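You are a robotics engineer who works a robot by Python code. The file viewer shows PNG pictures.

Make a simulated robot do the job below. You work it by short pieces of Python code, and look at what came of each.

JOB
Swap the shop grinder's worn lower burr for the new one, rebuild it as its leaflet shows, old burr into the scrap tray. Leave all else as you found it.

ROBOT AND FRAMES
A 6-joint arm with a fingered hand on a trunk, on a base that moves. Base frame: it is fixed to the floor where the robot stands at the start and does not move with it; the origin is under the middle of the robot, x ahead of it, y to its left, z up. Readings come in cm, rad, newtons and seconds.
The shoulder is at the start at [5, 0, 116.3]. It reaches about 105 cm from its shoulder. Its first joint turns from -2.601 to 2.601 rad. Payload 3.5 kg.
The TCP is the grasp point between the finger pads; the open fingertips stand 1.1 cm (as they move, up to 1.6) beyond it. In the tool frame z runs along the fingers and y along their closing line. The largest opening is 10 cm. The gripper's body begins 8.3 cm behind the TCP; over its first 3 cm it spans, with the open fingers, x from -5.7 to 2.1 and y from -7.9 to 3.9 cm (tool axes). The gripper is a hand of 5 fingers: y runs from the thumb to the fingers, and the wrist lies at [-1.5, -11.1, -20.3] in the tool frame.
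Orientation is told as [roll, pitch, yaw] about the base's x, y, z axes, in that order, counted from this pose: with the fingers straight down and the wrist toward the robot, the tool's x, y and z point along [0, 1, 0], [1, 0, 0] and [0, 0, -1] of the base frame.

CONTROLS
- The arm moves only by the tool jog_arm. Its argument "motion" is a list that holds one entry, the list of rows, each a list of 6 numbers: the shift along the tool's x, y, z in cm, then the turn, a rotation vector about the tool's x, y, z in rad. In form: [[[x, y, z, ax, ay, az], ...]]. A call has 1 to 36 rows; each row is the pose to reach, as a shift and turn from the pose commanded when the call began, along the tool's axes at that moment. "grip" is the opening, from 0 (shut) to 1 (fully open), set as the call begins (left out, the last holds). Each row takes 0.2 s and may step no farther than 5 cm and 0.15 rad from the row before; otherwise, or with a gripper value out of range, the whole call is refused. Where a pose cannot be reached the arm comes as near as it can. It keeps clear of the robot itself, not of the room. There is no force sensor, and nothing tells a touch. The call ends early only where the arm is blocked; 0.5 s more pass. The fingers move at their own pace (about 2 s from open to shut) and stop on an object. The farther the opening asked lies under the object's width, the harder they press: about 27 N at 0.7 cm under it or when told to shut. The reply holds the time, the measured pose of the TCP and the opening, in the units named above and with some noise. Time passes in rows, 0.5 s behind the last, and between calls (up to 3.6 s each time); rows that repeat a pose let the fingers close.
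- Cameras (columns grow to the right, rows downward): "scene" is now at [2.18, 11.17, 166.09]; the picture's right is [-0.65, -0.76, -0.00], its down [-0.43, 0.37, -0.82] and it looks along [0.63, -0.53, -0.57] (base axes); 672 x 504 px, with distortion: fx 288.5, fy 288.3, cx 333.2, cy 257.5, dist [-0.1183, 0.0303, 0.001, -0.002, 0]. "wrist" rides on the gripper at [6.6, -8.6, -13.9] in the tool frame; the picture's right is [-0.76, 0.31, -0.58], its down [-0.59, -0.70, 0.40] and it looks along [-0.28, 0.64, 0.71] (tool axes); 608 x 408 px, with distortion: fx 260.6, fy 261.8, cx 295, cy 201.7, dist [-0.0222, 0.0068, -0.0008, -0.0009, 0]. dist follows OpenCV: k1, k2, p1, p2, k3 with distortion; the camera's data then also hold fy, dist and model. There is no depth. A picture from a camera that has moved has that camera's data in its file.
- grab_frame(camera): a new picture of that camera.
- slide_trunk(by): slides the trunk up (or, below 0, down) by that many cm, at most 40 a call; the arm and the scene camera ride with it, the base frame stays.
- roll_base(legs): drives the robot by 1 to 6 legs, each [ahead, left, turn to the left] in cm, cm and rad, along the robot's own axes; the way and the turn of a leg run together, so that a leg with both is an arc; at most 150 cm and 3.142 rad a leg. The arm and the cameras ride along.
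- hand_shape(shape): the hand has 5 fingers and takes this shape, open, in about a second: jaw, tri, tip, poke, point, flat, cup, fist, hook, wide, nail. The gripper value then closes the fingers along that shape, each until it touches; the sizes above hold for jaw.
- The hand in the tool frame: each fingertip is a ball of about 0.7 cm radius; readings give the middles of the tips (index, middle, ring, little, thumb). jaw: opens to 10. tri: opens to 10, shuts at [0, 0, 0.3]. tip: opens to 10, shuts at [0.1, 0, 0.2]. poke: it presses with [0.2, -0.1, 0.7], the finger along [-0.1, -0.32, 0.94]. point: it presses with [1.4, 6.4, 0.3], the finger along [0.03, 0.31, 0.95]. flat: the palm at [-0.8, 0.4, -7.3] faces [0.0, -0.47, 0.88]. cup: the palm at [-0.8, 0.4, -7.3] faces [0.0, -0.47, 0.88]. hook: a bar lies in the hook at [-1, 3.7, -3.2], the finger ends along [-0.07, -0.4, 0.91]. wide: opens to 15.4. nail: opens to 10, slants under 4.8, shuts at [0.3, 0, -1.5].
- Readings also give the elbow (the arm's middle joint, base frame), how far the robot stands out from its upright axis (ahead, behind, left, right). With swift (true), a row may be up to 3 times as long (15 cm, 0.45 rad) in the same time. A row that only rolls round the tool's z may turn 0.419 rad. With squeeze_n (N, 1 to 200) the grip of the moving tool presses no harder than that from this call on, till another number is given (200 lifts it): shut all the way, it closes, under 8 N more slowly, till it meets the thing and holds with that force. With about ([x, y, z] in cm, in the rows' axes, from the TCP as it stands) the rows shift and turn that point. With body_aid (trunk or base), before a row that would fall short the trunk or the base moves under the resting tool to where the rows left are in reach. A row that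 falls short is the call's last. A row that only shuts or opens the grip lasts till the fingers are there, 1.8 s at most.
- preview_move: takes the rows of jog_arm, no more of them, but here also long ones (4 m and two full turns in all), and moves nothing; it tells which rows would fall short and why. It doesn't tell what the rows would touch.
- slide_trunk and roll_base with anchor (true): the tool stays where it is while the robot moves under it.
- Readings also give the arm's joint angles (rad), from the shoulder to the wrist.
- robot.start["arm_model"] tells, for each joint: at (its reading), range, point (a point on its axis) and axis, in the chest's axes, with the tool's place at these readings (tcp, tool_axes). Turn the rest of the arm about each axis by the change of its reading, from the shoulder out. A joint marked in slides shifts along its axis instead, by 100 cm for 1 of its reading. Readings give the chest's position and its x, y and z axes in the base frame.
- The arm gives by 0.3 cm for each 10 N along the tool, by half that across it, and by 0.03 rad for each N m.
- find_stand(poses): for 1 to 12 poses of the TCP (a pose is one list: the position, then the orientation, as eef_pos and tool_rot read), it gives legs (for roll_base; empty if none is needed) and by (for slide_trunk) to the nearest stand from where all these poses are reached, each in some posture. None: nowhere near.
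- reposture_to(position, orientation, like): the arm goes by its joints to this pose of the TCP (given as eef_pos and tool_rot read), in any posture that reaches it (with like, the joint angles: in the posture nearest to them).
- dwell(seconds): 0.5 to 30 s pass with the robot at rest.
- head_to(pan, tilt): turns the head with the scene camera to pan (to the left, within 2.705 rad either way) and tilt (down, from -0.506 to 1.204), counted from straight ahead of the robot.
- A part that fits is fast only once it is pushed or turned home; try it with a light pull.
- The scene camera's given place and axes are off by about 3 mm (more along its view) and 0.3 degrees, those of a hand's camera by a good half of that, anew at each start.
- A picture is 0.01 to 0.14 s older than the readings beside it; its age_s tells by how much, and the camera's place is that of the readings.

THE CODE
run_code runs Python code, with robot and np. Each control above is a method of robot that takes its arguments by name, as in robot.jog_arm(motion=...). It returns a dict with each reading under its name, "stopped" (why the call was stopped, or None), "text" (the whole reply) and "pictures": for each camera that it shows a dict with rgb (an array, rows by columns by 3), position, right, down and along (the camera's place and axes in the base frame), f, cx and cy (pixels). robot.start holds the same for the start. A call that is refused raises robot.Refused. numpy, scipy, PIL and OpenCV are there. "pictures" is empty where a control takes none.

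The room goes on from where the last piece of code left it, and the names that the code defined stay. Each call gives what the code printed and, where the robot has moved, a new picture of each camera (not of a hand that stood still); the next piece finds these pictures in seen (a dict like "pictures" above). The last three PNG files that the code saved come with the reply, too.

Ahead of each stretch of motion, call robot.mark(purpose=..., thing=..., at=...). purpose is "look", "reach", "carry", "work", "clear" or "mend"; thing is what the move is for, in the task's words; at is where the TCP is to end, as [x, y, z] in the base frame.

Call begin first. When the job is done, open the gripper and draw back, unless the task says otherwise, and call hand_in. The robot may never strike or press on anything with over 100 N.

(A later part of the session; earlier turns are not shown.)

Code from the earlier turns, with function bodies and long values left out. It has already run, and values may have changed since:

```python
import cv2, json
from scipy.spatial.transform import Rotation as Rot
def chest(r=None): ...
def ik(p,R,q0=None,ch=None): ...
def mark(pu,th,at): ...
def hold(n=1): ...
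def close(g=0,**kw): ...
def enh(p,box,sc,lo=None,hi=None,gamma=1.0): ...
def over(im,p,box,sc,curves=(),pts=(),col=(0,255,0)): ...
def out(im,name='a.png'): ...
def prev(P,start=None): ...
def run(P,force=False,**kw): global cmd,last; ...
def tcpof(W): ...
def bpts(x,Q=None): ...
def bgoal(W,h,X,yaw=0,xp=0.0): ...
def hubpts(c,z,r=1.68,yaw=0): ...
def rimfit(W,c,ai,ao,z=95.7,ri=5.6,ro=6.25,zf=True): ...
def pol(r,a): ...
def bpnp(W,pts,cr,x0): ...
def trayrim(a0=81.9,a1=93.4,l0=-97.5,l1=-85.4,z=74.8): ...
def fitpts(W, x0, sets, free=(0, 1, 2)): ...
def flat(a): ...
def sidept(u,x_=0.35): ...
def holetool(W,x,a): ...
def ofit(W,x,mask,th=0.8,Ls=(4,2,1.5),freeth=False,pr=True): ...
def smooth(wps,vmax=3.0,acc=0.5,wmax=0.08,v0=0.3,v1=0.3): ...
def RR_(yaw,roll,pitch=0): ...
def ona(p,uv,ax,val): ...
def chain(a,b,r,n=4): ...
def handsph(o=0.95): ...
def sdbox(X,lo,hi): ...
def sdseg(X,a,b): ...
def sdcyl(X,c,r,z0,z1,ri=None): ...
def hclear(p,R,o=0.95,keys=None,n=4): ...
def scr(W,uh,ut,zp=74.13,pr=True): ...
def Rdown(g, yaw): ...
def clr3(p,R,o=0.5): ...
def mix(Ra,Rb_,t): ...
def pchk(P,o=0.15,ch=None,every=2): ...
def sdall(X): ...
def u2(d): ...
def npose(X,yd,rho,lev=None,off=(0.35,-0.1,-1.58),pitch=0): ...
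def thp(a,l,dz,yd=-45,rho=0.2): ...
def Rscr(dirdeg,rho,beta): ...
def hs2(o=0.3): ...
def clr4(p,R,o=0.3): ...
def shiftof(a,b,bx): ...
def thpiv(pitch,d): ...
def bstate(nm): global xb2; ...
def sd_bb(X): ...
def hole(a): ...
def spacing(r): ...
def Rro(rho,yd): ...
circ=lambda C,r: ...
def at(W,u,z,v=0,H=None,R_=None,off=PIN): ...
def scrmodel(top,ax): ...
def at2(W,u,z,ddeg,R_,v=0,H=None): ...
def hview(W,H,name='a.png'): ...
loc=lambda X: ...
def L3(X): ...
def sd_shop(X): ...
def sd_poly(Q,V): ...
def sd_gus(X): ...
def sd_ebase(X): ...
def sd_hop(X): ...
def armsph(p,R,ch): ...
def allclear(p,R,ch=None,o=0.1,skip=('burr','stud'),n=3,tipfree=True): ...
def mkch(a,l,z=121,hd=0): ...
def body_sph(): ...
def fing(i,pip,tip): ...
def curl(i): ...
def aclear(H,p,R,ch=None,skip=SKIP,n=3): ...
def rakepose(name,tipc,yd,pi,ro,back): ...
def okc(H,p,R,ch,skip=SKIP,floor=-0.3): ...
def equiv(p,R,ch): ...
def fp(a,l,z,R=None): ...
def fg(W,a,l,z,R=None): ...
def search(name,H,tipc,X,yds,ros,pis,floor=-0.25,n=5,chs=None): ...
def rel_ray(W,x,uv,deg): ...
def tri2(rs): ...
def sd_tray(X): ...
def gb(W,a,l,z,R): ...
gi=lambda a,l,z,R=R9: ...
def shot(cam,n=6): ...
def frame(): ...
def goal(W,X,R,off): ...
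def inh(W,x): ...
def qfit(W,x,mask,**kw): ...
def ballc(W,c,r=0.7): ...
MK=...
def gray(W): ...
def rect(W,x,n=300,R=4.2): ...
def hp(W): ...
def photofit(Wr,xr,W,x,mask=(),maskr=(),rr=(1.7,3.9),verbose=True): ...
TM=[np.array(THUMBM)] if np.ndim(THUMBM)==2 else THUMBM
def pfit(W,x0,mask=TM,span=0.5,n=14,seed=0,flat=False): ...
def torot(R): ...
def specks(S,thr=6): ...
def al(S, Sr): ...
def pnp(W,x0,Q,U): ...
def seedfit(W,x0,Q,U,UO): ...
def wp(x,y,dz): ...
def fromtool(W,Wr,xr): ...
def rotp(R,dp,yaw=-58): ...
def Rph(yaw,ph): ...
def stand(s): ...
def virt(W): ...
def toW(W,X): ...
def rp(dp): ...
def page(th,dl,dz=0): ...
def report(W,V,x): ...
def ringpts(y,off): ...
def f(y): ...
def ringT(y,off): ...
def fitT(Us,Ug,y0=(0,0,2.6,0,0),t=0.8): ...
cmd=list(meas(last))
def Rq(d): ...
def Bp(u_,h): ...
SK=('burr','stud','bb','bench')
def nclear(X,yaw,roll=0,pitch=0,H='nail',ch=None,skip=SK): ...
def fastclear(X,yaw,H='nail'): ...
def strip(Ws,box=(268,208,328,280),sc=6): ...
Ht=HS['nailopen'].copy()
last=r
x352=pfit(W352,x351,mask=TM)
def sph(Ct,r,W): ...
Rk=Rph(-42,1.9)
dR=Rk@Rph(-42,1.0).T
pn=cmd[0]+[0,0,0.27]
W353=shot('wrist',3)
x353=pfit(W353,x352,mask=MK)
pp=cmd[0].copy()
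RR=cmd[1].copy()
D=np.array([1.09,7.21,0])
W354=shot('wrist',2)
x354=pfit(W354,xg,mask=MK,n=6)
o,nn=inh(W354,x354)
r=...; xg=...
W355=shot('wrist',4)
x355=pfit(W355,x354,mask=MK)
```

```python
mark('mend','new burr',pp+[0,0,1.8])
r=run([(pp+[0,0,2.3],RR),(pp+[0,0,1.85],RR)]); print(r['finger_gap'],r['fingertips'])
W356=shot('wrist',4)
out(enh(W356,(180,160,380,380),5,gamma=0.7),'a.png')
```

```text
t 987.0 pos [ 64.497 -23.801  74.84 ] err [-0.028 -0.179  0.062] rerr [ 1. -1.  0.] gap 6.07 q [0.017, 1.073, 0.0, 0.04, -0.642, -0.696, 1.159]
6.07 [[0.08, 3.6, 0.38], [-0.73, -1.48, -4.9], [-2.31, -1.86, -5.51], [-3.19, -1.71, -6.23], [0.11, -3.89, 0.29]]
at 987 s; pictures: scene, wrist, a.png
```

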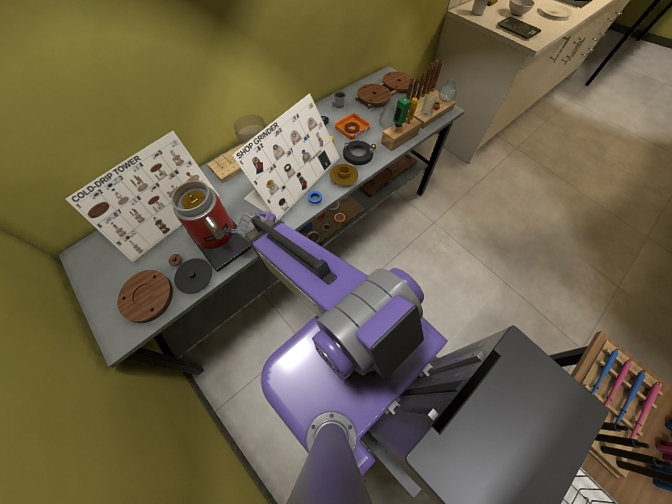

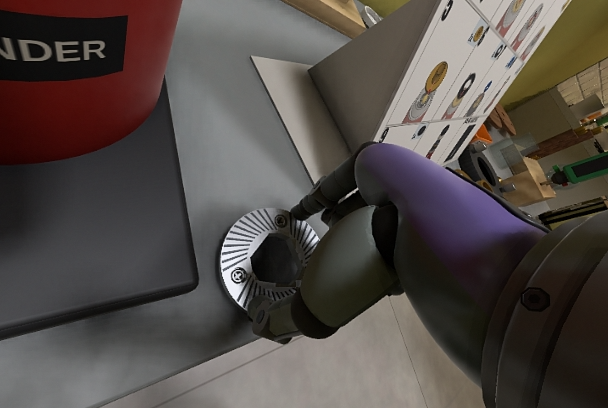

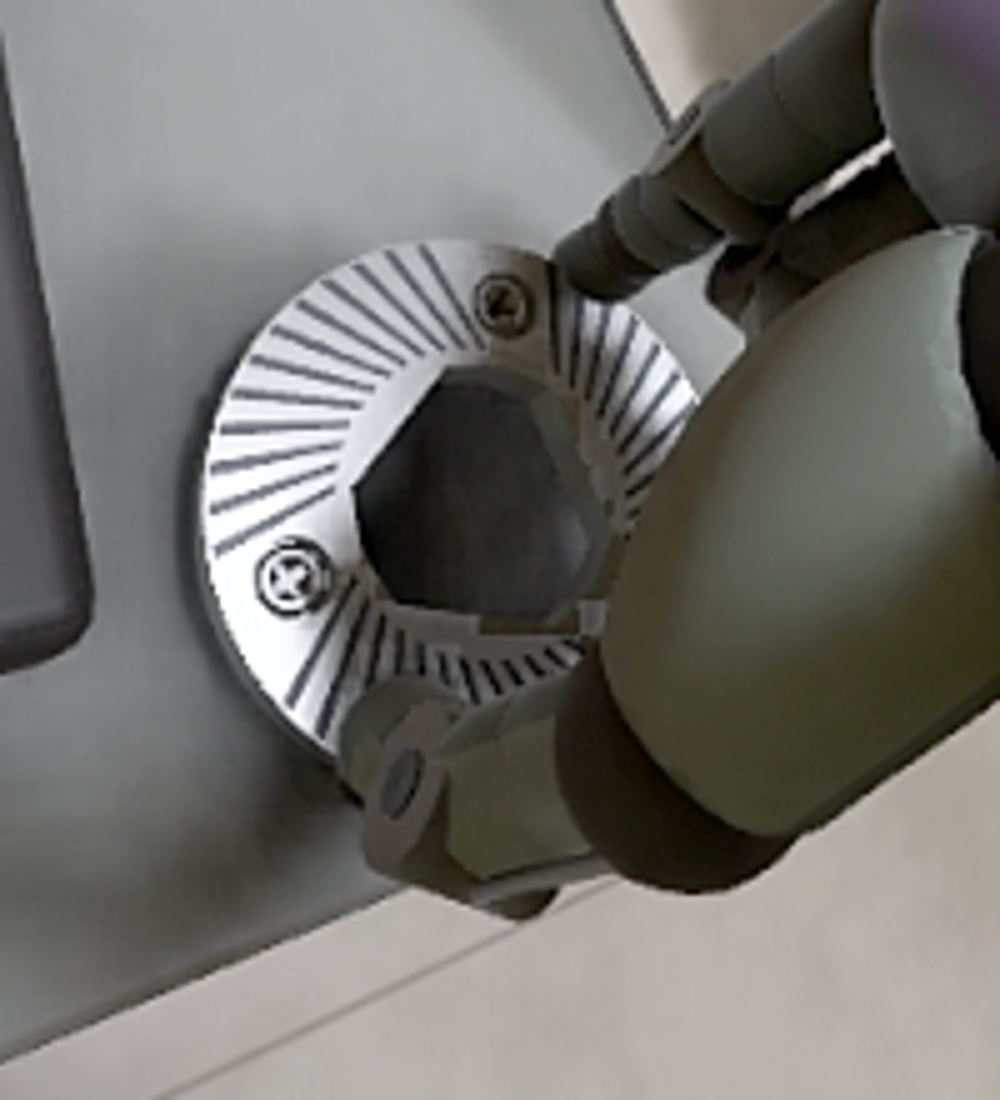

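```python
MK2=[np.array([[244,312],[246,298],[256,292],[275,296],[292,290],[298,269],[310,248],[319,237],[369,235],[369,359],[244,359]],float),np.array([[288,208],[289,218],[302,224],[322,205],[300,197]],float)]
x355=pfit(W355,x355,mask=MK2,span=0.2); 
xg=x355.copy(); xg[2]-=1.3; x356=pfit(W356,xg,mask=MK2,span=0.2)
x356=pfit(W356,x356,mask=MK2,span=0.1,seed=2)
pt,Rt=tcpof(W356)
Q=np.array([pol(3.75,a) for a in range(0,360,3)])
b1=np.array((210,190,340,350))
out(over(enh(W356,b1,7,gamma=0.6),W356,b1,7,[bpts(x356,Q),bpts(x356,Q-[0,0,0.78])]),'a.png')
print(bpts(x356,Q-[0,0,0.78])[:,2].min(),[bpts(x356,np.array([pol(2.81,a)])-[0,0,1.35])[0].round(2) for a in (0,120,240)])
```

```text
pfit [ 64.085 -23.197  75.188] [-11.2   1.5 -28.1] n 898 rms 0.41 inh (array([ 0.  , -0.54,  1.04]), array([ 0.163, -0.144, -0.976]))
pfit [ 64.338 -23.504  73.908] [-11.5   1.8 -29.3] n 849 rms 0.41 inh (array([ 0.04, -0.47,  1.1 ]), array([ 0.171, -0.143, -0.975]))
pfit [ 64.319 -23.442  73.987] [-10.9   1.5 -29.2] n 932 rms 0.41 inh (array([ 0.08, -0.52,  1.02]), array([ 0.159, -0.141, -0.977]))
72.5085845412959 [array([ 66.74, -25.05,  72.86]), array([ 64.24, -20.94,  72.13]), array([ 61.87, -25.1 ,  72.99])]
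at 987 s; pictures: a.png
```

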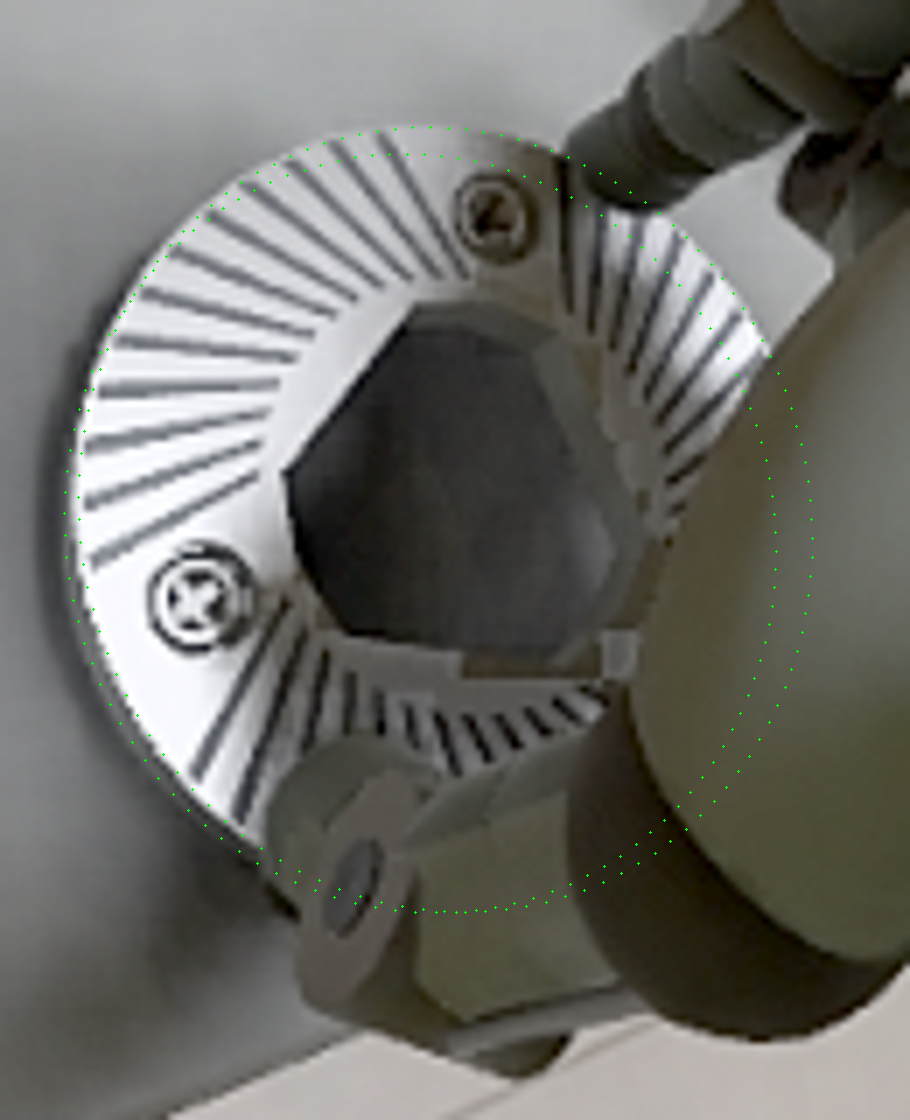

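```python
o=np.array([0.06,-0.5,1.05]); nt=np.array([0.163,-0.142,-0.976]); nw=RR@nt; nw/=np.linalg.norm(nw)
ax=np.cross(nw,[0,0,1]); Rlev=Rot.from_rotvec(ax/np.linalg.norm(ax)*np.arcsin(np.linalg.norm(ax))).as_matrix(); R1=Rlev@RR
B0=pp+RR@np.array([0.03,-0.19,0.5]); B1=B0+np.array([1.09,7.21,2.13]); Bn=cmd[0]+cmd[1]@o
print(B0,Bn,B1)
Ba=Bn+[0.1,0.5,0]; Ba[2]=B1[2]+0.95; Bb=B1+[-0.1,-1.0,0.95]
Rm=Rot.from_rotvec(0.8*Rot.from_matrix(Rlev).as_rotvec()).as_matrix()@RR
wps=[(Ba-Rm@o,Rm),(Bb-R1@o,R1),(B1+[0,0,0.55]-R1@o,R1),(B1+[0,0,0.05]-R1@o,R1)]
P=smooth(wps,vmax=1.3,acc=0.25,wmax=0.05,v0=0.3,v1=0.25); print(len(P))
for p,Rr in P: print((p+Rr@o).round(2),np.degrees(np.arccos((Rr@nt)[2]/np.linalg.norm(nt))).round(),aclear(Ht,p,Rr,chest(),skip=SK+('plate',),n=1))
```

```text
[ 64.393 -23.461  72.435] [ 64.17  -23.218  73.745] [ 65.483 -16.251  74.565]
12
[ 64.17 -23.19  73.98] 10.0 [(2.4, 'spout', [7.0, -9.0, -15.0])]
[ 64.19 -23.14  74.36] 9.0 [(2.8, 'shop', [0.0, 5.0, -4.0])]
[ 64.21 -23.03  74.87] 7.0 [(2.8, 'shop', [0.0, 5.0, -4.0])]
[ 64.24 -22.87  75.36] 4.0 [(2.8, 'shop', [0.0, 5.0, -4.0])]
[ 64.35 -22.36  75.52] 2.0 [(3.1, 'shop', [0.0, 5.0, -4.0])]
[ 64.64 -21.1   75.52] 1.0 [(4.1, 'shop', [0.0, 5.0, -4.0])]
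[ 64.92 -19.83  75.52] 1.0 [(3.9, 'spout', [7.0, -9.0, -15.0])]
[ 65.17 -18.57  75.52] 0.0 [(3.5, 'spout', [7.0, -9.0, -15.0])]
[ 65.35 -17.47  75.52] 0.0 [(3.3, 'spout', [7.0, -9.0, -14.0])]
code609:9: RuntimeWarning: invalid value encountered in arccos
  for p,Rr in P: print((p+Rr@o).round(2),np.degrees(np.arccos((Rr@nt)[2]/np.linalg.norm(nt))).round(),aclear(Ht,p,Rr,chest(),skip=SK+('plate',),n=1))
[ 65.45 -16.62  75.39] nan [(3.1, 'spout', [7.0, -9.0, -14.0])]
[ 65.48 -16.25  74.99] nan [(2.8, 'spout', [7.0, -9.0, -14.0])]
[ 65.48 -16.25  74.61] nan [(2.5, 'spout', [7.0, -9.0, -14.0])]
at 987 s; pictures: none, as the robot has not moved
```

```python
mark('carry','new burr',P[-1][0])
r=run(P); print(r['finger_gap'],r['fingertips'])
W357=shot('wrist',4)
pt,Rt=tcpof(W357); xg=np.r_[pt+Rt@o,0,0,np.radians(-29)]
x357=pfit(W357,xg,mask=MK2,span=0.4)
out(enh(W357,(160,160,380,380),5,gamma=0.7),'a.png')
```

```text
t 989.8 pos [ 65.692 -16.709  75.57 ] err [-0.119  0.139  0.011] rerr [-3.  0.  1.] gap 6.05 q [-0.049, 1.103, 0.0, 0.042, -0.414, -0.681, 1.121]
6.05 [[0.08, 3.6, 0.38], [-0.73, -1.48, -4.9], [-2.31, -1.86, -5.51], [-3.19, -1.71, -6.23], [0.11, -3.89, 0.29]]
pfit [ 65.49  -16.21   74.651] [ -0.1  -0.2 -29.4] n 921 rms 0.41 inh (array([ 0.04, -0.47,  1.1 ]), array([ 0.16 , -0.145, -0.976]))
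at 990 s; pictures: scene, wrist, a.png
```

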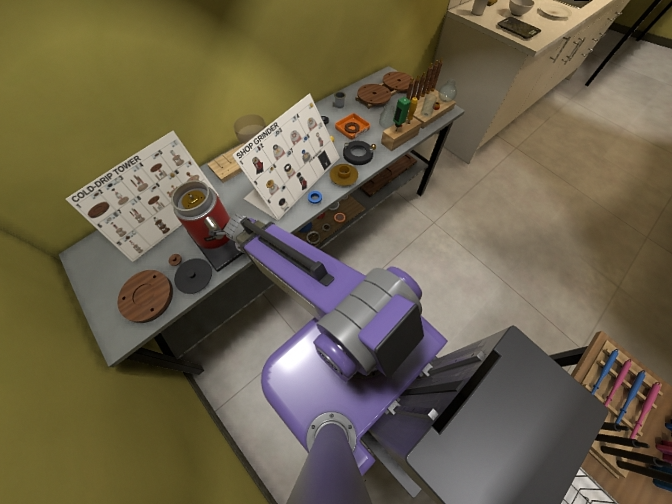

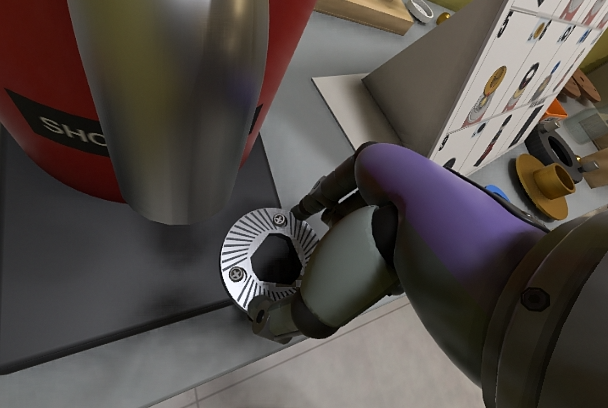

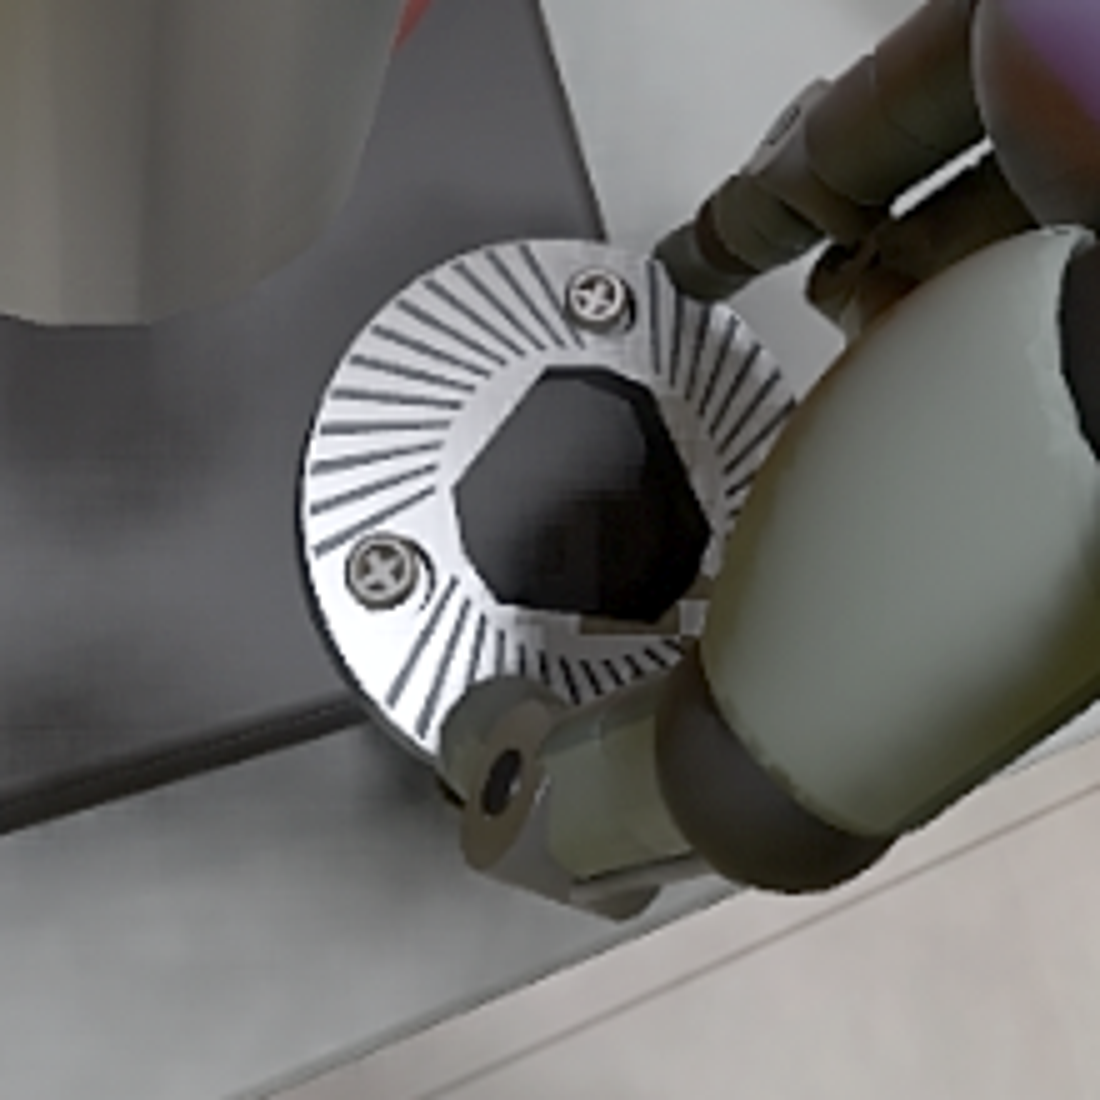

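```python
mark('reach','new burr',(65.5,-16.3,74.7))
r=close(0.85)
W358=shot('wrist',3); x358=pfit(W358,x357,mask=TM,span=0.3)
Rk=Rph(-42,2.2)
pg,Rg=goal(W358,x358[:3],Rk,[0.02,-0.15,0.0]); print(pg)
P=smooth([(pg+[0,0,0.55],Rg),(pg,Rg)],vmax=0.4,wmax=0.05)
for p,Rr in P:
    f=[p+Rr@np.array(t) for t in ([0,4.75,0.45],[0,-5.0,0.58])]
    print(p.round(2),[ (x_-x358[:3]+(tcpof(W358)[0]-W358['cmd'][0])).round(2) for x_ in f],aclear(Ht,p,Rr,chest(),skip=SK+('plate',),n=1))
out(enh(W358,(160,160,380,380),5,gamma=0.7),'a.png')
```

```text
t 991.8 pos [ 65.655 -16.762  75.53 ] err [-0.156  0.086 -0.029] rerr [-3.  0.  1.] gap 8.46 q [-0.047, 1.103, 0.0, 0.042, -0.412, -0.681, 1.119]
tips [[0.09, 4.8, 0.25], [-0.8, -1.18, -3.18], [-2.38, -1.68, -4.13], [-3.24, -1.58, -5.02], [-0.04, -5.0, 0.41]]
pfit [ 65.466 -16.235  74.609] [ -0.7  -0.  -29.6] n 818 rms 0.42 inh (array([ 0.04, -0.47,  1.11]), array([ 0.169, -0.151, -0.974]))
[ 65.585 -16.386  74.539]
[ 65.73 -16.69  75.48] [array([ 3.77, -3.47, -0.08]), array([-3.47,  2.97,  0.96])] [(2.3, 'spout', [7.0, -9.0, -14.0])]
[ 65.67 -16.55  75.38] [array([ 3.7 , -3.37, -0.07]), array([-3.54,  3.11,  0.73])] [(2.2, 'spout', [7.0, -9.0, -14.0])]
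[ 65.62 -16.45  75.26] [array([ 3.64, -3.31, -0.07]), array([-3.59,  3.21,  0.5 ])] [(2.2, 'spout', [7.0, -9.0, -14.0])]
[ 65.59 -16.39  75.14] [array([ 3.61, -3.28, -0.08]), array([-3.62,  3.25,  0.26])] [(1.9, 'spout', [-2.0, -5.0, -13.0])]
[ 65.58 -16.39  74.88] [array([ 3.61, -3.29, -0.29]), array([-3.62,  3.25, -0.05])] [(1.6, 'spout', [-2.0, -5.0, -13.0])]
[ 65.58 -16.39  74.54] [array([ 3.61, -3.29, -0.63]), array([-3.62,  3.25, -0.4 ])] [(1.6, 'spout', [-2.0, -5.0, -13.0])]
at 992 s; pictures: scene, wrist, a.png
```

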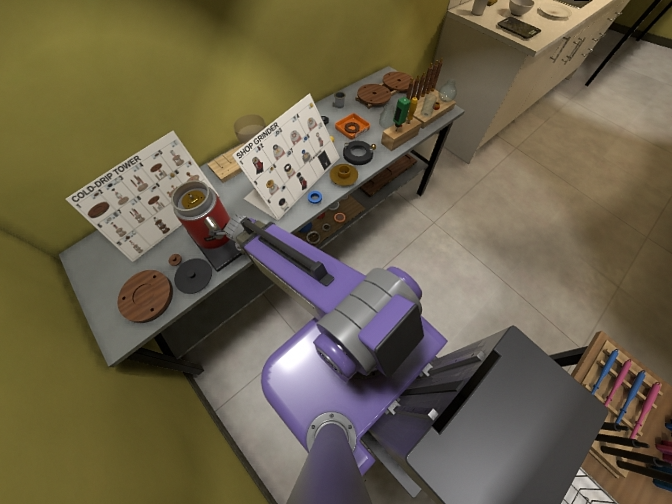

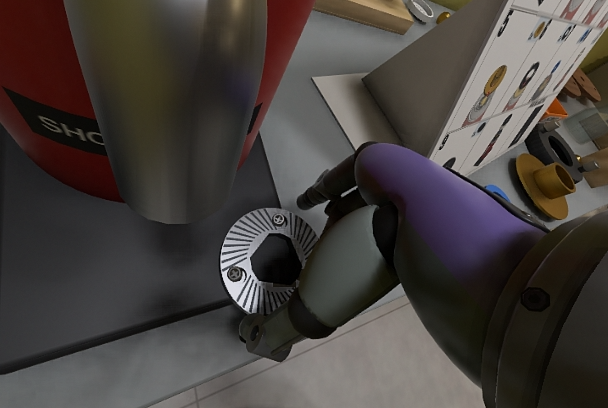

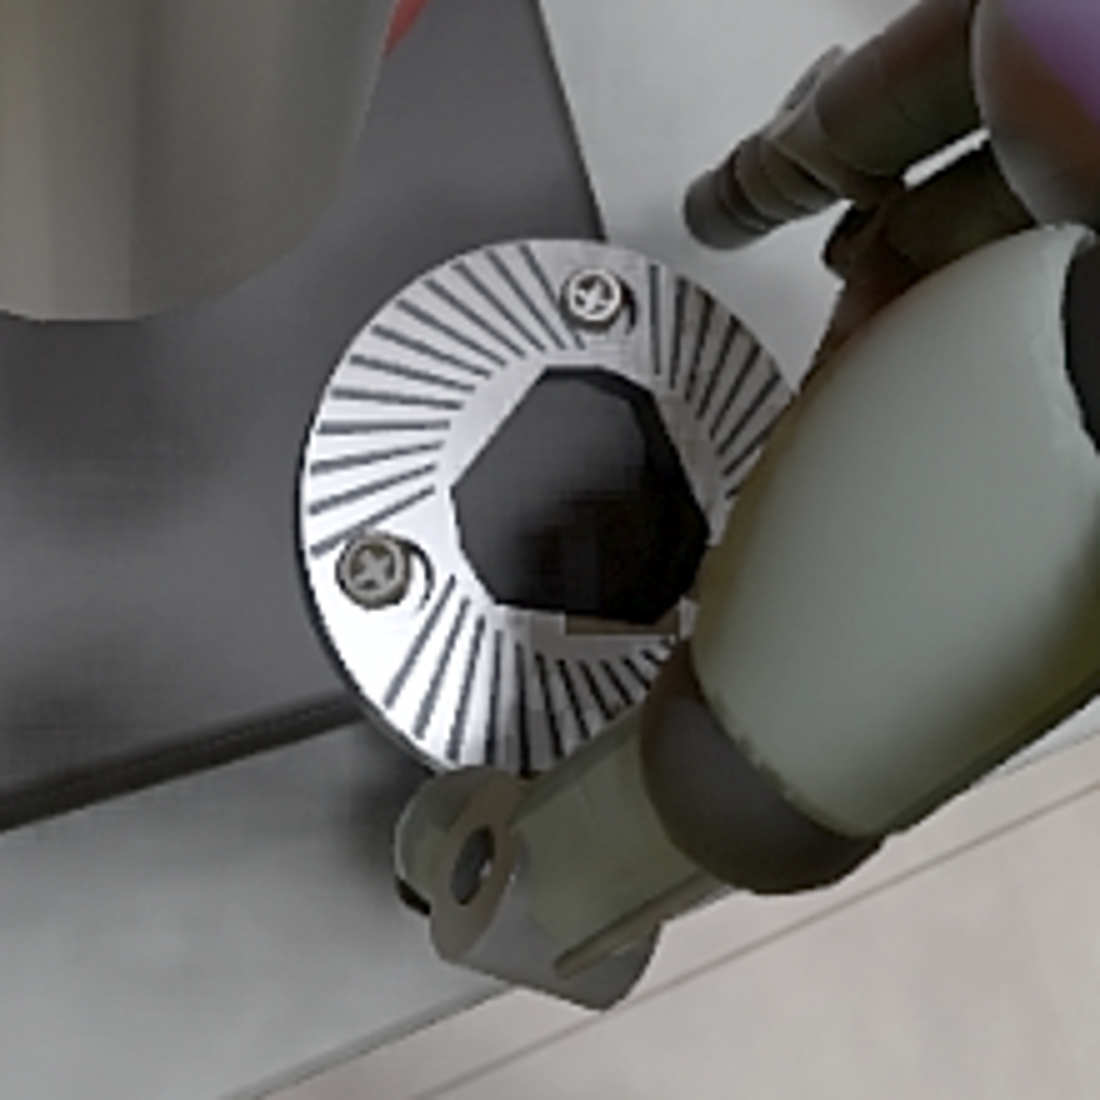

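```python
r=run(P); print(r['fingertips'])
W359=shot('wrist',4); x359=pfit(W359,x358,mask=TM,span=0.3)
out(enh(W359,(160,160,380,380),5,gamma=0.7),'a.png')
```

```text
t 993.3 pos [ 65.386 -16.31   74.47 ] err [-0.199  0.076 -0.069] rerr [0. 0. 0.] gap 8.46 q [-0.138, 1.084, 0.0, 0.056, -0.672, -0.792, 1.307]
[[0.09, 4.8, 0.25], [-0.8, -1.18, -3.18], [-2.38, -1.68, -4.13], [-3.3, -1.6, -4.93], [-0.04, -5.0, 0.41]]
pfit [ 65.533 -16.257  74.747] [ -0.3  -0.2 -29.5] n 851 rms 0.42 inh (array([-0.01, -0.08, -0.01]), array([ 0.005, -0.047, -0.999]))
at 993 s; pictures: scene, wrist, a.png
```

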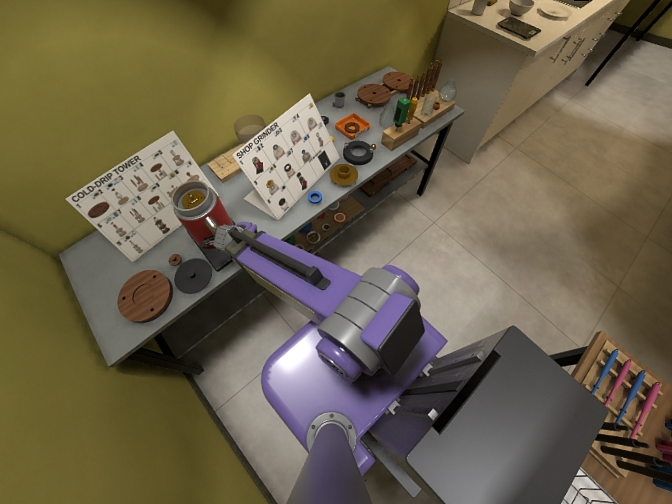

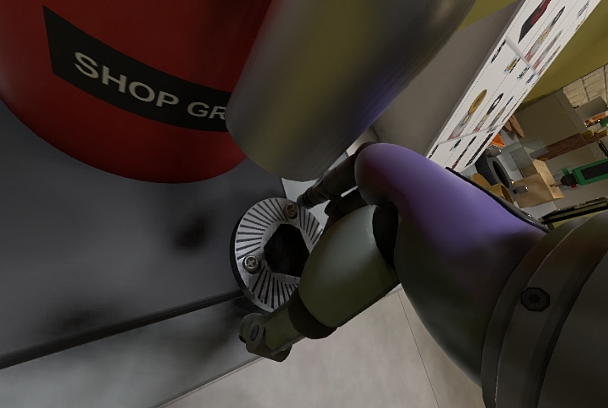

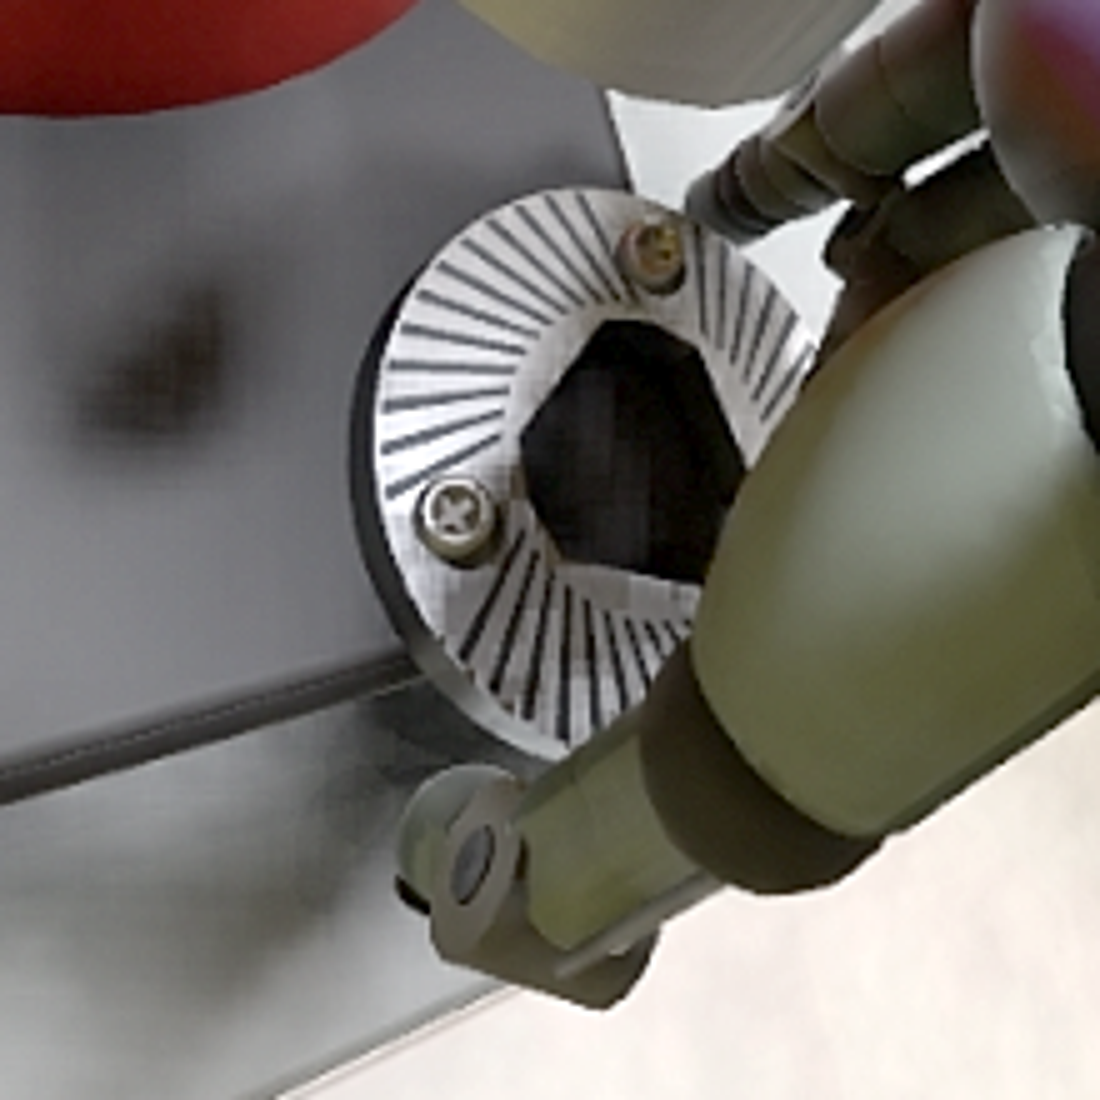

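```python
r=run(hold(5),grip=0,squeeze_n=20); print(r['fingertips'],r['finger_gap'])
W360=shot('wrist',3); x360=pfit(W360,x359,mask=MK,span=0.2)
pp=cmd[0].copy(); RR=cmd[1].copy()
mark('carry','new burr',(78.44,-9.94,94.4))
if r['finger_gap']>6.7:
    r=run([(pp+[0,-y,z],RR) for y,z in ((0,0.25),(0,0.7),(0.15,1.1),(0.3,1.3))]); print(r['fingertips'],r['finger_gap'])
    W361=shot('wrist',3); xg=x360.copy(); xg[2]+=1.3; xg[1]-=0.3; x361=pfit(W361,xg,mask=MK,span=0.2)
    out(enh(W361,(160,160,380,380),5,gamma=0.7),'a.png')
```

```text
t 995.3 pos [ 65.584 -16.345  74.66 ] err [-0.001  0.041  0.121] rerr [ 2. -1.  1.] gap 6.21 q [-0.138, 1.086, 0.0, 0.056, -0.668, -0.792, 1.304]
[[0.14, 3.89, 0.29], [-0.79, -1.62, -4.45], [-2.28, -1.96, -5.22], [-3.08, -1.68, -6.11], [-0.02, -4.28, 0.25]] 6.21
pfit [ 65.512 -16.271  74.806] [  0.   -0.7 -29.3] n 900 rms 0.44 inh (array([-0.01, -0.2 , -0.02]), array([-0.002, -0.05 , -0.999]))
at 995 s; pictures: scene, wrist
```

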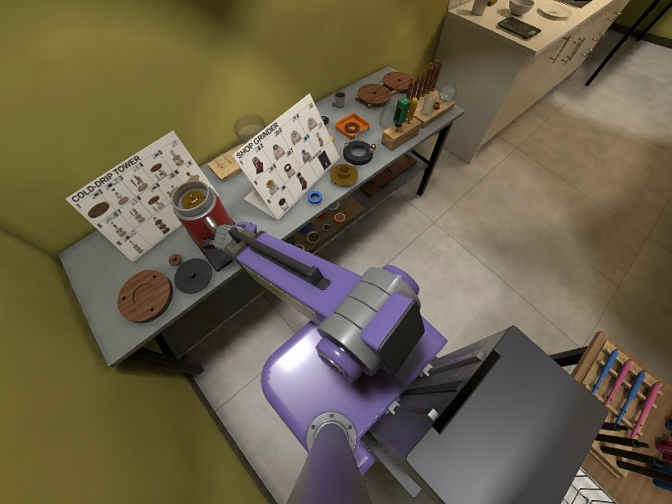

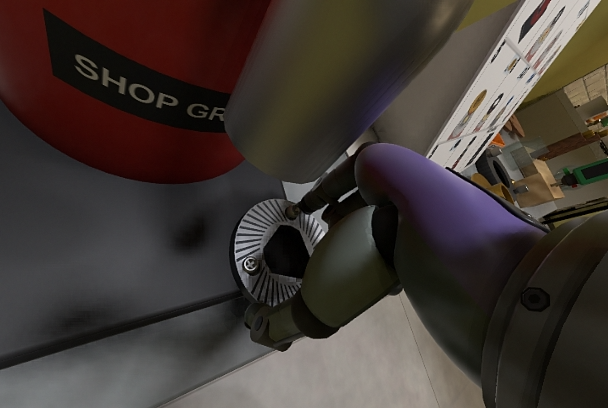

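```python
r=run([(pp+[0,-y,z],RR) for y,z in ((0,0.25),(0,0.7),(0.15,1.1),(0.3,1.3))]); print(r['fingertips'],r['finger_gap'])
W361=shot('wrist',3); xg=x360.copy(); xg[2]+=1.3; xg[1]-=0.3; x361=pfit(W361,xg,mask=MK,span=0.2)
out(enh(W361,(160,160,380,380),5,gamma=0.7),'a.png')
```

```text
t 996.4 pos [ 65.522 -16.593  75.98 ] err [-0.063  0.093  0.141] rerr [-1. -1.  1.] gap 6.19 q [-0.131, 1.108, 0.0, 0.049, -0.656, -0.806, 1.279]
[[0.14, 3.89, 0.29], [-0.85, -1.67, -4.8], [-2.37, -2.01, -5.35], [-3.08, -1.7, -6.39], [-0.02, -4.28, 0.25]] 6.19
pfit [ 65.44  -16.607  75.965] [ -0.4  -1.  -29.3] n 920 rms 0.49 inh (array([-0.06, -0.14,  0.12]), array([-0.002, -0.058, -0.998]))
at 996 s; pictures: scene, wrist, a.png
```

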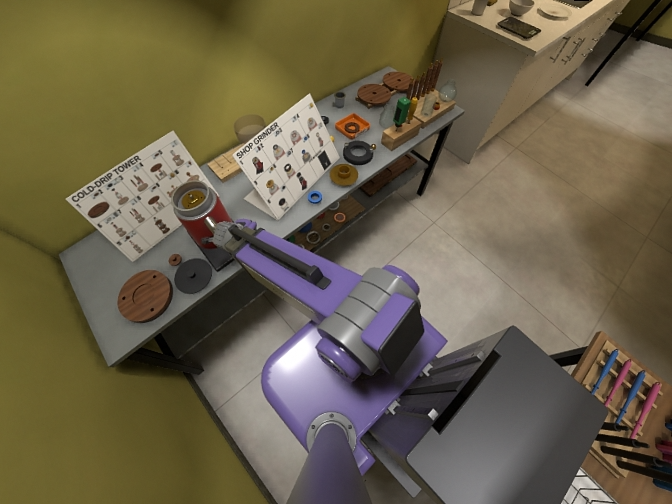

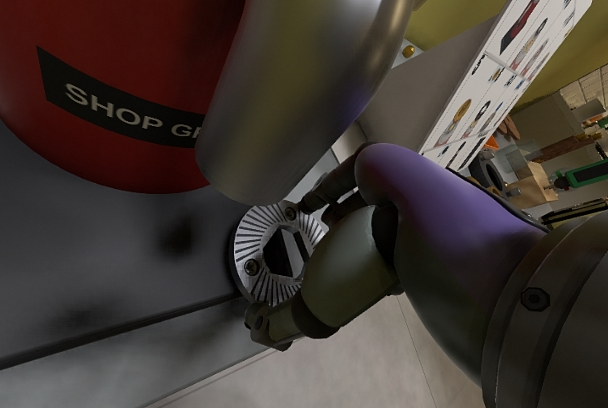

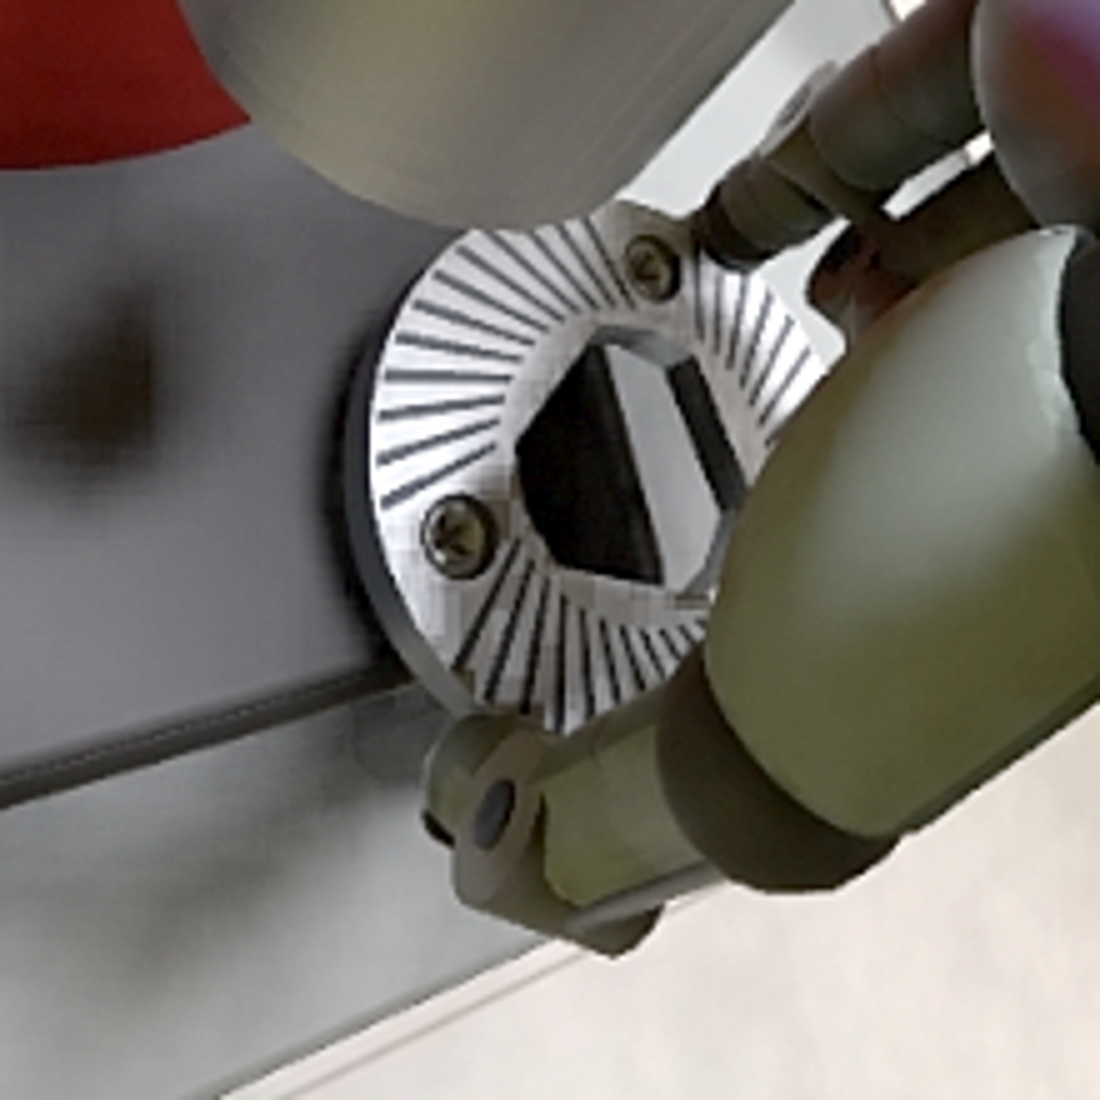

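```python
MS=MK+[np.array([[200,150],[215,195],[240,205],[265,210],[285,202],[310,175],[310,150]],float)]
xa=pfit(W360,x360,mask=MS,span=0.15); x361=pfit(W361,x361,mask=MS,span=0.15)
def flow(Wa,Wb,box):
    a=gray(Wa)[box[1]:box[3],box[0]:box[2]].astype(np.float32); b=gray(Wb)[box[1]:box[3],box[0]:box[2]].astype(np.float32)
    a=a-cv2.GaussianBlur(a,(0,0),2); b=b-cv2.GaussianBlur(b,(0,0),2); w=np.eye(2,3,dtype=np.float32)
    cc,w=cv2.findTransformECC(a,b,w,cv2.MOTION_TRANSLATION,(3,80,1e-6),None,1); return w[:,2].round(2),round(cc,2)
FB=[(238,215,262,258),(250,278,282,300),(296,218,316,240)]
print([flow(W360,W361,b) for b in FB])
out(np.hstack([enh(W,(220,185,335,335),5,gamma=0.7) for W in (W360,W361)]),'a.png')
```

```text
pfit [ 65.516 -16.271  74.806] [ -0.1  -0.8 -29.2] n 792 rms 0.41 inh (array([-0.01, -0.19, -0.02]), array([-0.002, -0.053, -0.999]))
pfit [ 65.431 -16.525  76.08 ] [ -0.4  -1.1 -29. ] n 802 rms 0.41 inh (array([ 0.  , -0.21,  0.01]), array([-0.003, -0.06 , -0.998]))
[(array([-0.34,  0.4 ], dtype=float32), 0.93), (array([-0.53,  0.41], dtype=float32), 0.9), (array([-0.34, -0.11], dtype=float32), 0.92)]
at 996 s; pictures: a.png
```

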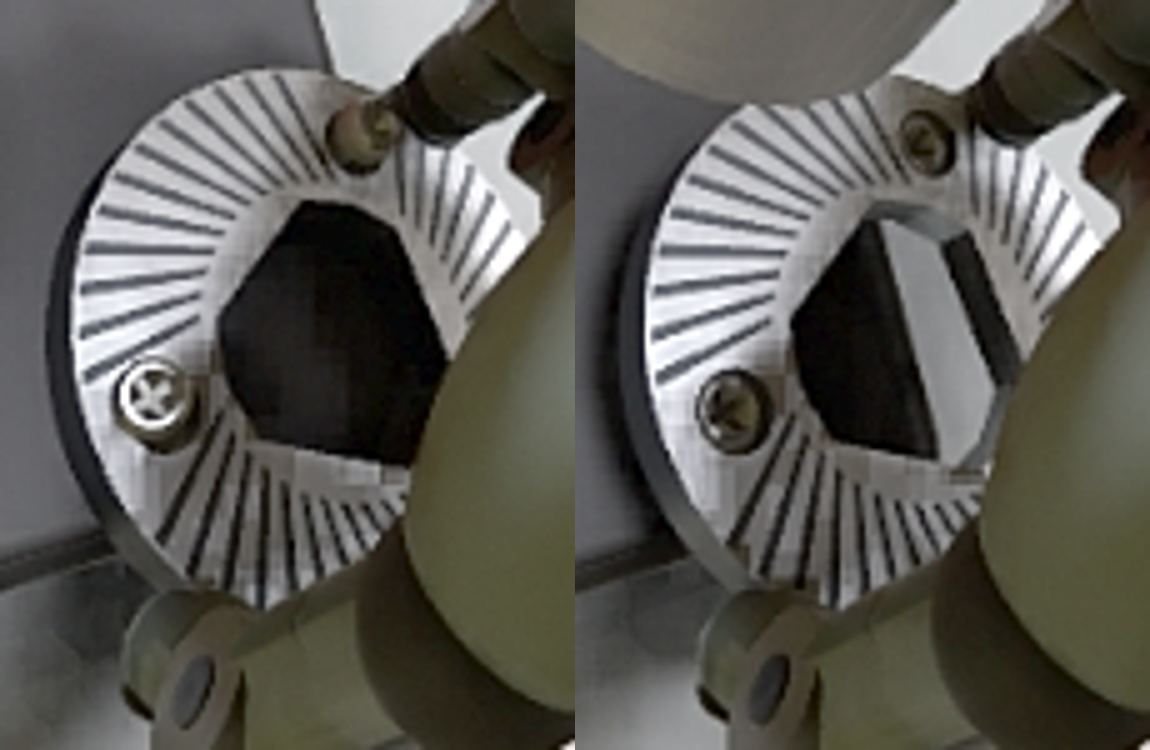

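```python
o=np.array([0.0,-0.21,0.01]); nt=np.array([-0.003,-0.058,-0.998])
Hb=np.r_[Ht,[[3.3*np.cos(a),3.3*np.sin(a)-0.2,0.4,0.55] for a in np.linspace(0,6.28,16,endpoint=False)]]
pe=np.degrees(0.058)
wps=[((65.7,-18,79),Rph(-42,2.5)),((67.4,-19.4,87),Rph(-40,3)),((69.3,-19.5,95),Rph(-35,pe)),((72.5,-16.8,99.3),Rph(-26,pe)),((76.5,-12,99.2),Rph(-17,pe)),(np.array([78.44,-9.94,98.2])-Rph(-13,pe)@o,Rph(-13,pe))]
P=smooth(wps,vmax=2.2,acc=0.25,wmax=0.04,v0=0.25,v1=0.25); print(len(P)); q=None
for p,Rr in P:
    q,bad=ik(p,Rr,q); print(p.round(1),bad,aclear(Hb,p,Rr,chest(),skip=('burr','bb'),n=2))
print(prev(P)[0])
```

```text
26
[ 65.6 -16.8  76.2] [] [(1.0, 'plate', [1.0, 3.0, 0.0]), (2.2, 'spout', [-2.0, -5.0, -13.0])]
[ 65.6 -17.1  76.7] [] [(1.5, 'plate', [1.0, 3.0, 0.0]), (2.5, 'spout', [1.0, -5.0, -12.0])]
[ 65.6 -17.5  77.5] [] [(2.3, 'plate', [2.0, 2.0, 0.0]), (2.7, 'spout', [0.0, -5.0, -6.0])]
[ 65.7 -17.9  78.5] [] [(3.0, 'spout', [0.0, -5.0, -6.0]), (3.3, 'plate', [2.0, 2.0, 0.0])]
[ 65.8 -18.2  79.8] [] [(3.3, 'spout', [0.0, -5.0, -6.0]), (3.7, 'body', [3.0, 1.0, 0.0])]
[ 66.  -18.6  81.3] [] [(3.5, 'spout', [0.0, -5.0, -6.0]), (3.8, 'body', [3.0, 1.0, 0.0])]
[ 66.4 -18.9  83.1] [] [(3.6, 'spout', [2.0, -3.0, 0.0]), (3.7, 'body', [3.0, 1.0, 0.0])]
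[ 66.9 -19.3  85. ] [] [(3.6, 'body', [3.0, 1.0, 0.0]), (3.8, 'spout', [2.0, -3.0, 0.0])]
[ 67.4 -19.4  87.1] [] [(3.3, 'body', [3.0, -0.0, 0.0]), (4.0, 'spout', [2.0, -3.0, 0.0])]
[ 67.9 -19.4  89.2] [] [(3.1, 'body', [3.0, -0.0, 0.0]), (4.2, 'spout', [3.0, -1.0, 0.0])]
[ 68.3 -19.5  91.4] [] [(2.9, 'body', [3.0, -0.0, 0.0]), (4.1, 'rim', [3.0, -0.0, 0.0])]
[ 68.8 -19.5  93.5] [] [(2.5, 'body', [3.0, -0.0, 0.0]), (3.6, 'rim', [3.0, -0.0, 0.0])]
[ 69.4 -19.5  95.3] [] [(2.1, 'body', [3.0, -0.0, 0.0]), (3.1, 'rim', [3.0, -0.0, 0.0])]
[ 70.1 -19.1  96.7] [] [(2.5, 'rim', [3.0, 1.0, 0.0]), (3.1, 'body', [2.0, 2.0, 0.0])]
[ 70.9 -18.4  98.1] [] [(2.2, 'rim', [3.0, 1.0, 0.0]), (4.3, 'body', [0.0, 6.0, 0.0])]
[ 71.8 -17.5  99.1] [] [(2.5, 'rim', [3.0, 1.0, 0.0]), (5.3, 'body', [0.0, 6.0, 0.0])]
[ 72.7 -16.5  99.3] [] [(2.6, 'rim', [2.0, 2.0, 0.0]), (5.5, 'body', [0.0, 6.0, 0.0])]
[ 73.7 -15.4  99.3] [] [(2.6, 'rim', [1.0, 3.0, 0.0]), (4.4, 'stud', [3.0, 1.0, 0.0])]
[ 74.7 -14.2  99.3] [] [(2.5, 'rim', [0.0, 6.0, 0.0]), (3.4, 'stud', [3.0, 1.0, 0.0])]
[ 75.5 -13.1  99.2] [] [(2.5, 'rim', [0.0, 6.0, 0.0]), (2.9, 'stud', [3.0, 1.0, 0.0])]
[ 76.3 -12.2  99.2] [] [(2.5, 'rim', [0.0, 6.0, 0.0]), (2.8, 'stud', [2.0, 2.0, 0.0])]
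[ 77.  -11.5  99.1] [] [(2.4, 'rim', [0.0, 6.0, 0.0]), (2.7, 'stud', [2.0, 2.0, 0.0])]
[ 77.6 -10.9  98.8] [] [(2.1, 'rim', [0.0, 6.0, 0.0]), (2.7, 'stud', [2.0, 2.0, 0.0])]
[ 78.1 -10.5  98.5] [] [(1.8, 'rim', [0.0, 6.0, 0.0]), (2.8, 'stud', [2.0, 2.0, 0.0])]
[ 78.4 -10.2  98.3] [] [(1.5, 'rim', [0.0, 6.0, 0.0]), (2.9, 'stud', [1.0, 3.0, 0.0])]
[ 78.6 -10.   98.2] [] [(1.4, 'rim', [0.0, 6.0, 0.0]), (3.0, 'stud', [0.0, 3.0, 0.0])]
True
at 996 s; pictures: scene, wrist
```

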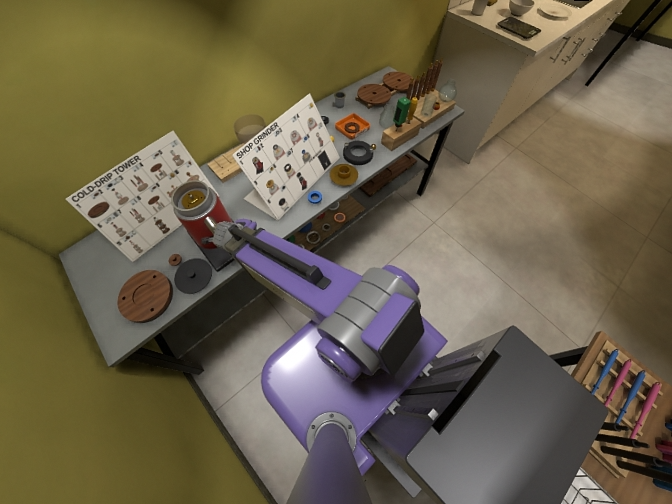

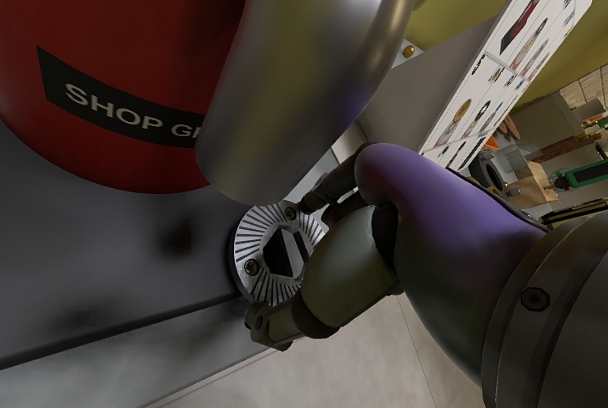

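```python
wps=[((65.7,-18,79),Rph(-42,2.5)),((67.3,-19.5,87),Rph(-40,3)),((69.1,-19.7,95),Rph(-35,pe)),((71.2,-18.3,98.8),Rph(-29,pe)),((73.6,-15.5,99.2),Rph(-22,pe))]
P=smooth(wps,vmax=2.2,acc=0.25,wmax=0.04,v0=0.25,v1=0.25); print(len(P),min(aclear(Hb,p,Rr,chest(),skip=('burr','bb','plate'),n=1)[0][0] for p,Rr in P))
r=run(P); print(r['fingertips'],r['finger_gap'])
W362=shot('wrist',8)
pt,Rt=tcpof(W362); xg=np.r_[pt+Rt@o,0,0,np.radians(-9.2)]
x362=pfit(W362,xg,mask=MK,span=0.2)
print([flow(W361,W362,b) for b in FB])
out(enh(W362,(60,80,360,360),4,gamma=0.7),'a.png')
```

```text
22 2.2
t 1001.3 pos [ 73.637 -15.399  99.23 ] err [0.037 0.101 0.03 ] rerr [ 3. -2. -1.] gap 6.03 q [-0.07, 1.567, 0.0, 0.061, -0.293, -1.051, 0.557]
[[0.14, 3.89, 0.29], [-0.74, -1.5, -4.87], [-2.29, -1.88, -5.32], [-3.25, -1.76, -6.25], [0.13, -4.35, 0.27]] 6.03
pfit [ 73.547 -15.365  99.369] [ 0.6  0.1 -9.3] n 885 rms 0.36 inh (array([ 0.05, -0.22, -0.05]), array([-0.006, -0.056, -0.998]))
Traceback (most recent call last):
  File "code617", line 7, in <module>
    print([flow(W361,W362,b) for b in FB])
           ~~~~^^^^^^^^^^^^^
  File "code615", line 6, in flow
    cc,w=cv2.findTransformECC(a,b,w,cv2.MOTION_TRANSLATION,(3,80,1e-6),None,1); return w[:,2].round(2),round(cc,2)
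         ~~~~~~~~~~~~~~~~~~~~^^^^^^^^^^^^^^^^^^^^^^^^^^^^^^^^^^^^^^^^^^^^^^^^^
cv2.error: OpenCV(4.12.0) /io/opencv/modules/video/src/ecc.cpp:589: error: (-7:Iterations do not converge) The algorithm stopped before its convergence. The correlation is going to be minimized. Images may be uncorrelated or non-overlapped in function 'findTransformECC'
at 1001 s; pictures: scene, wrist
```

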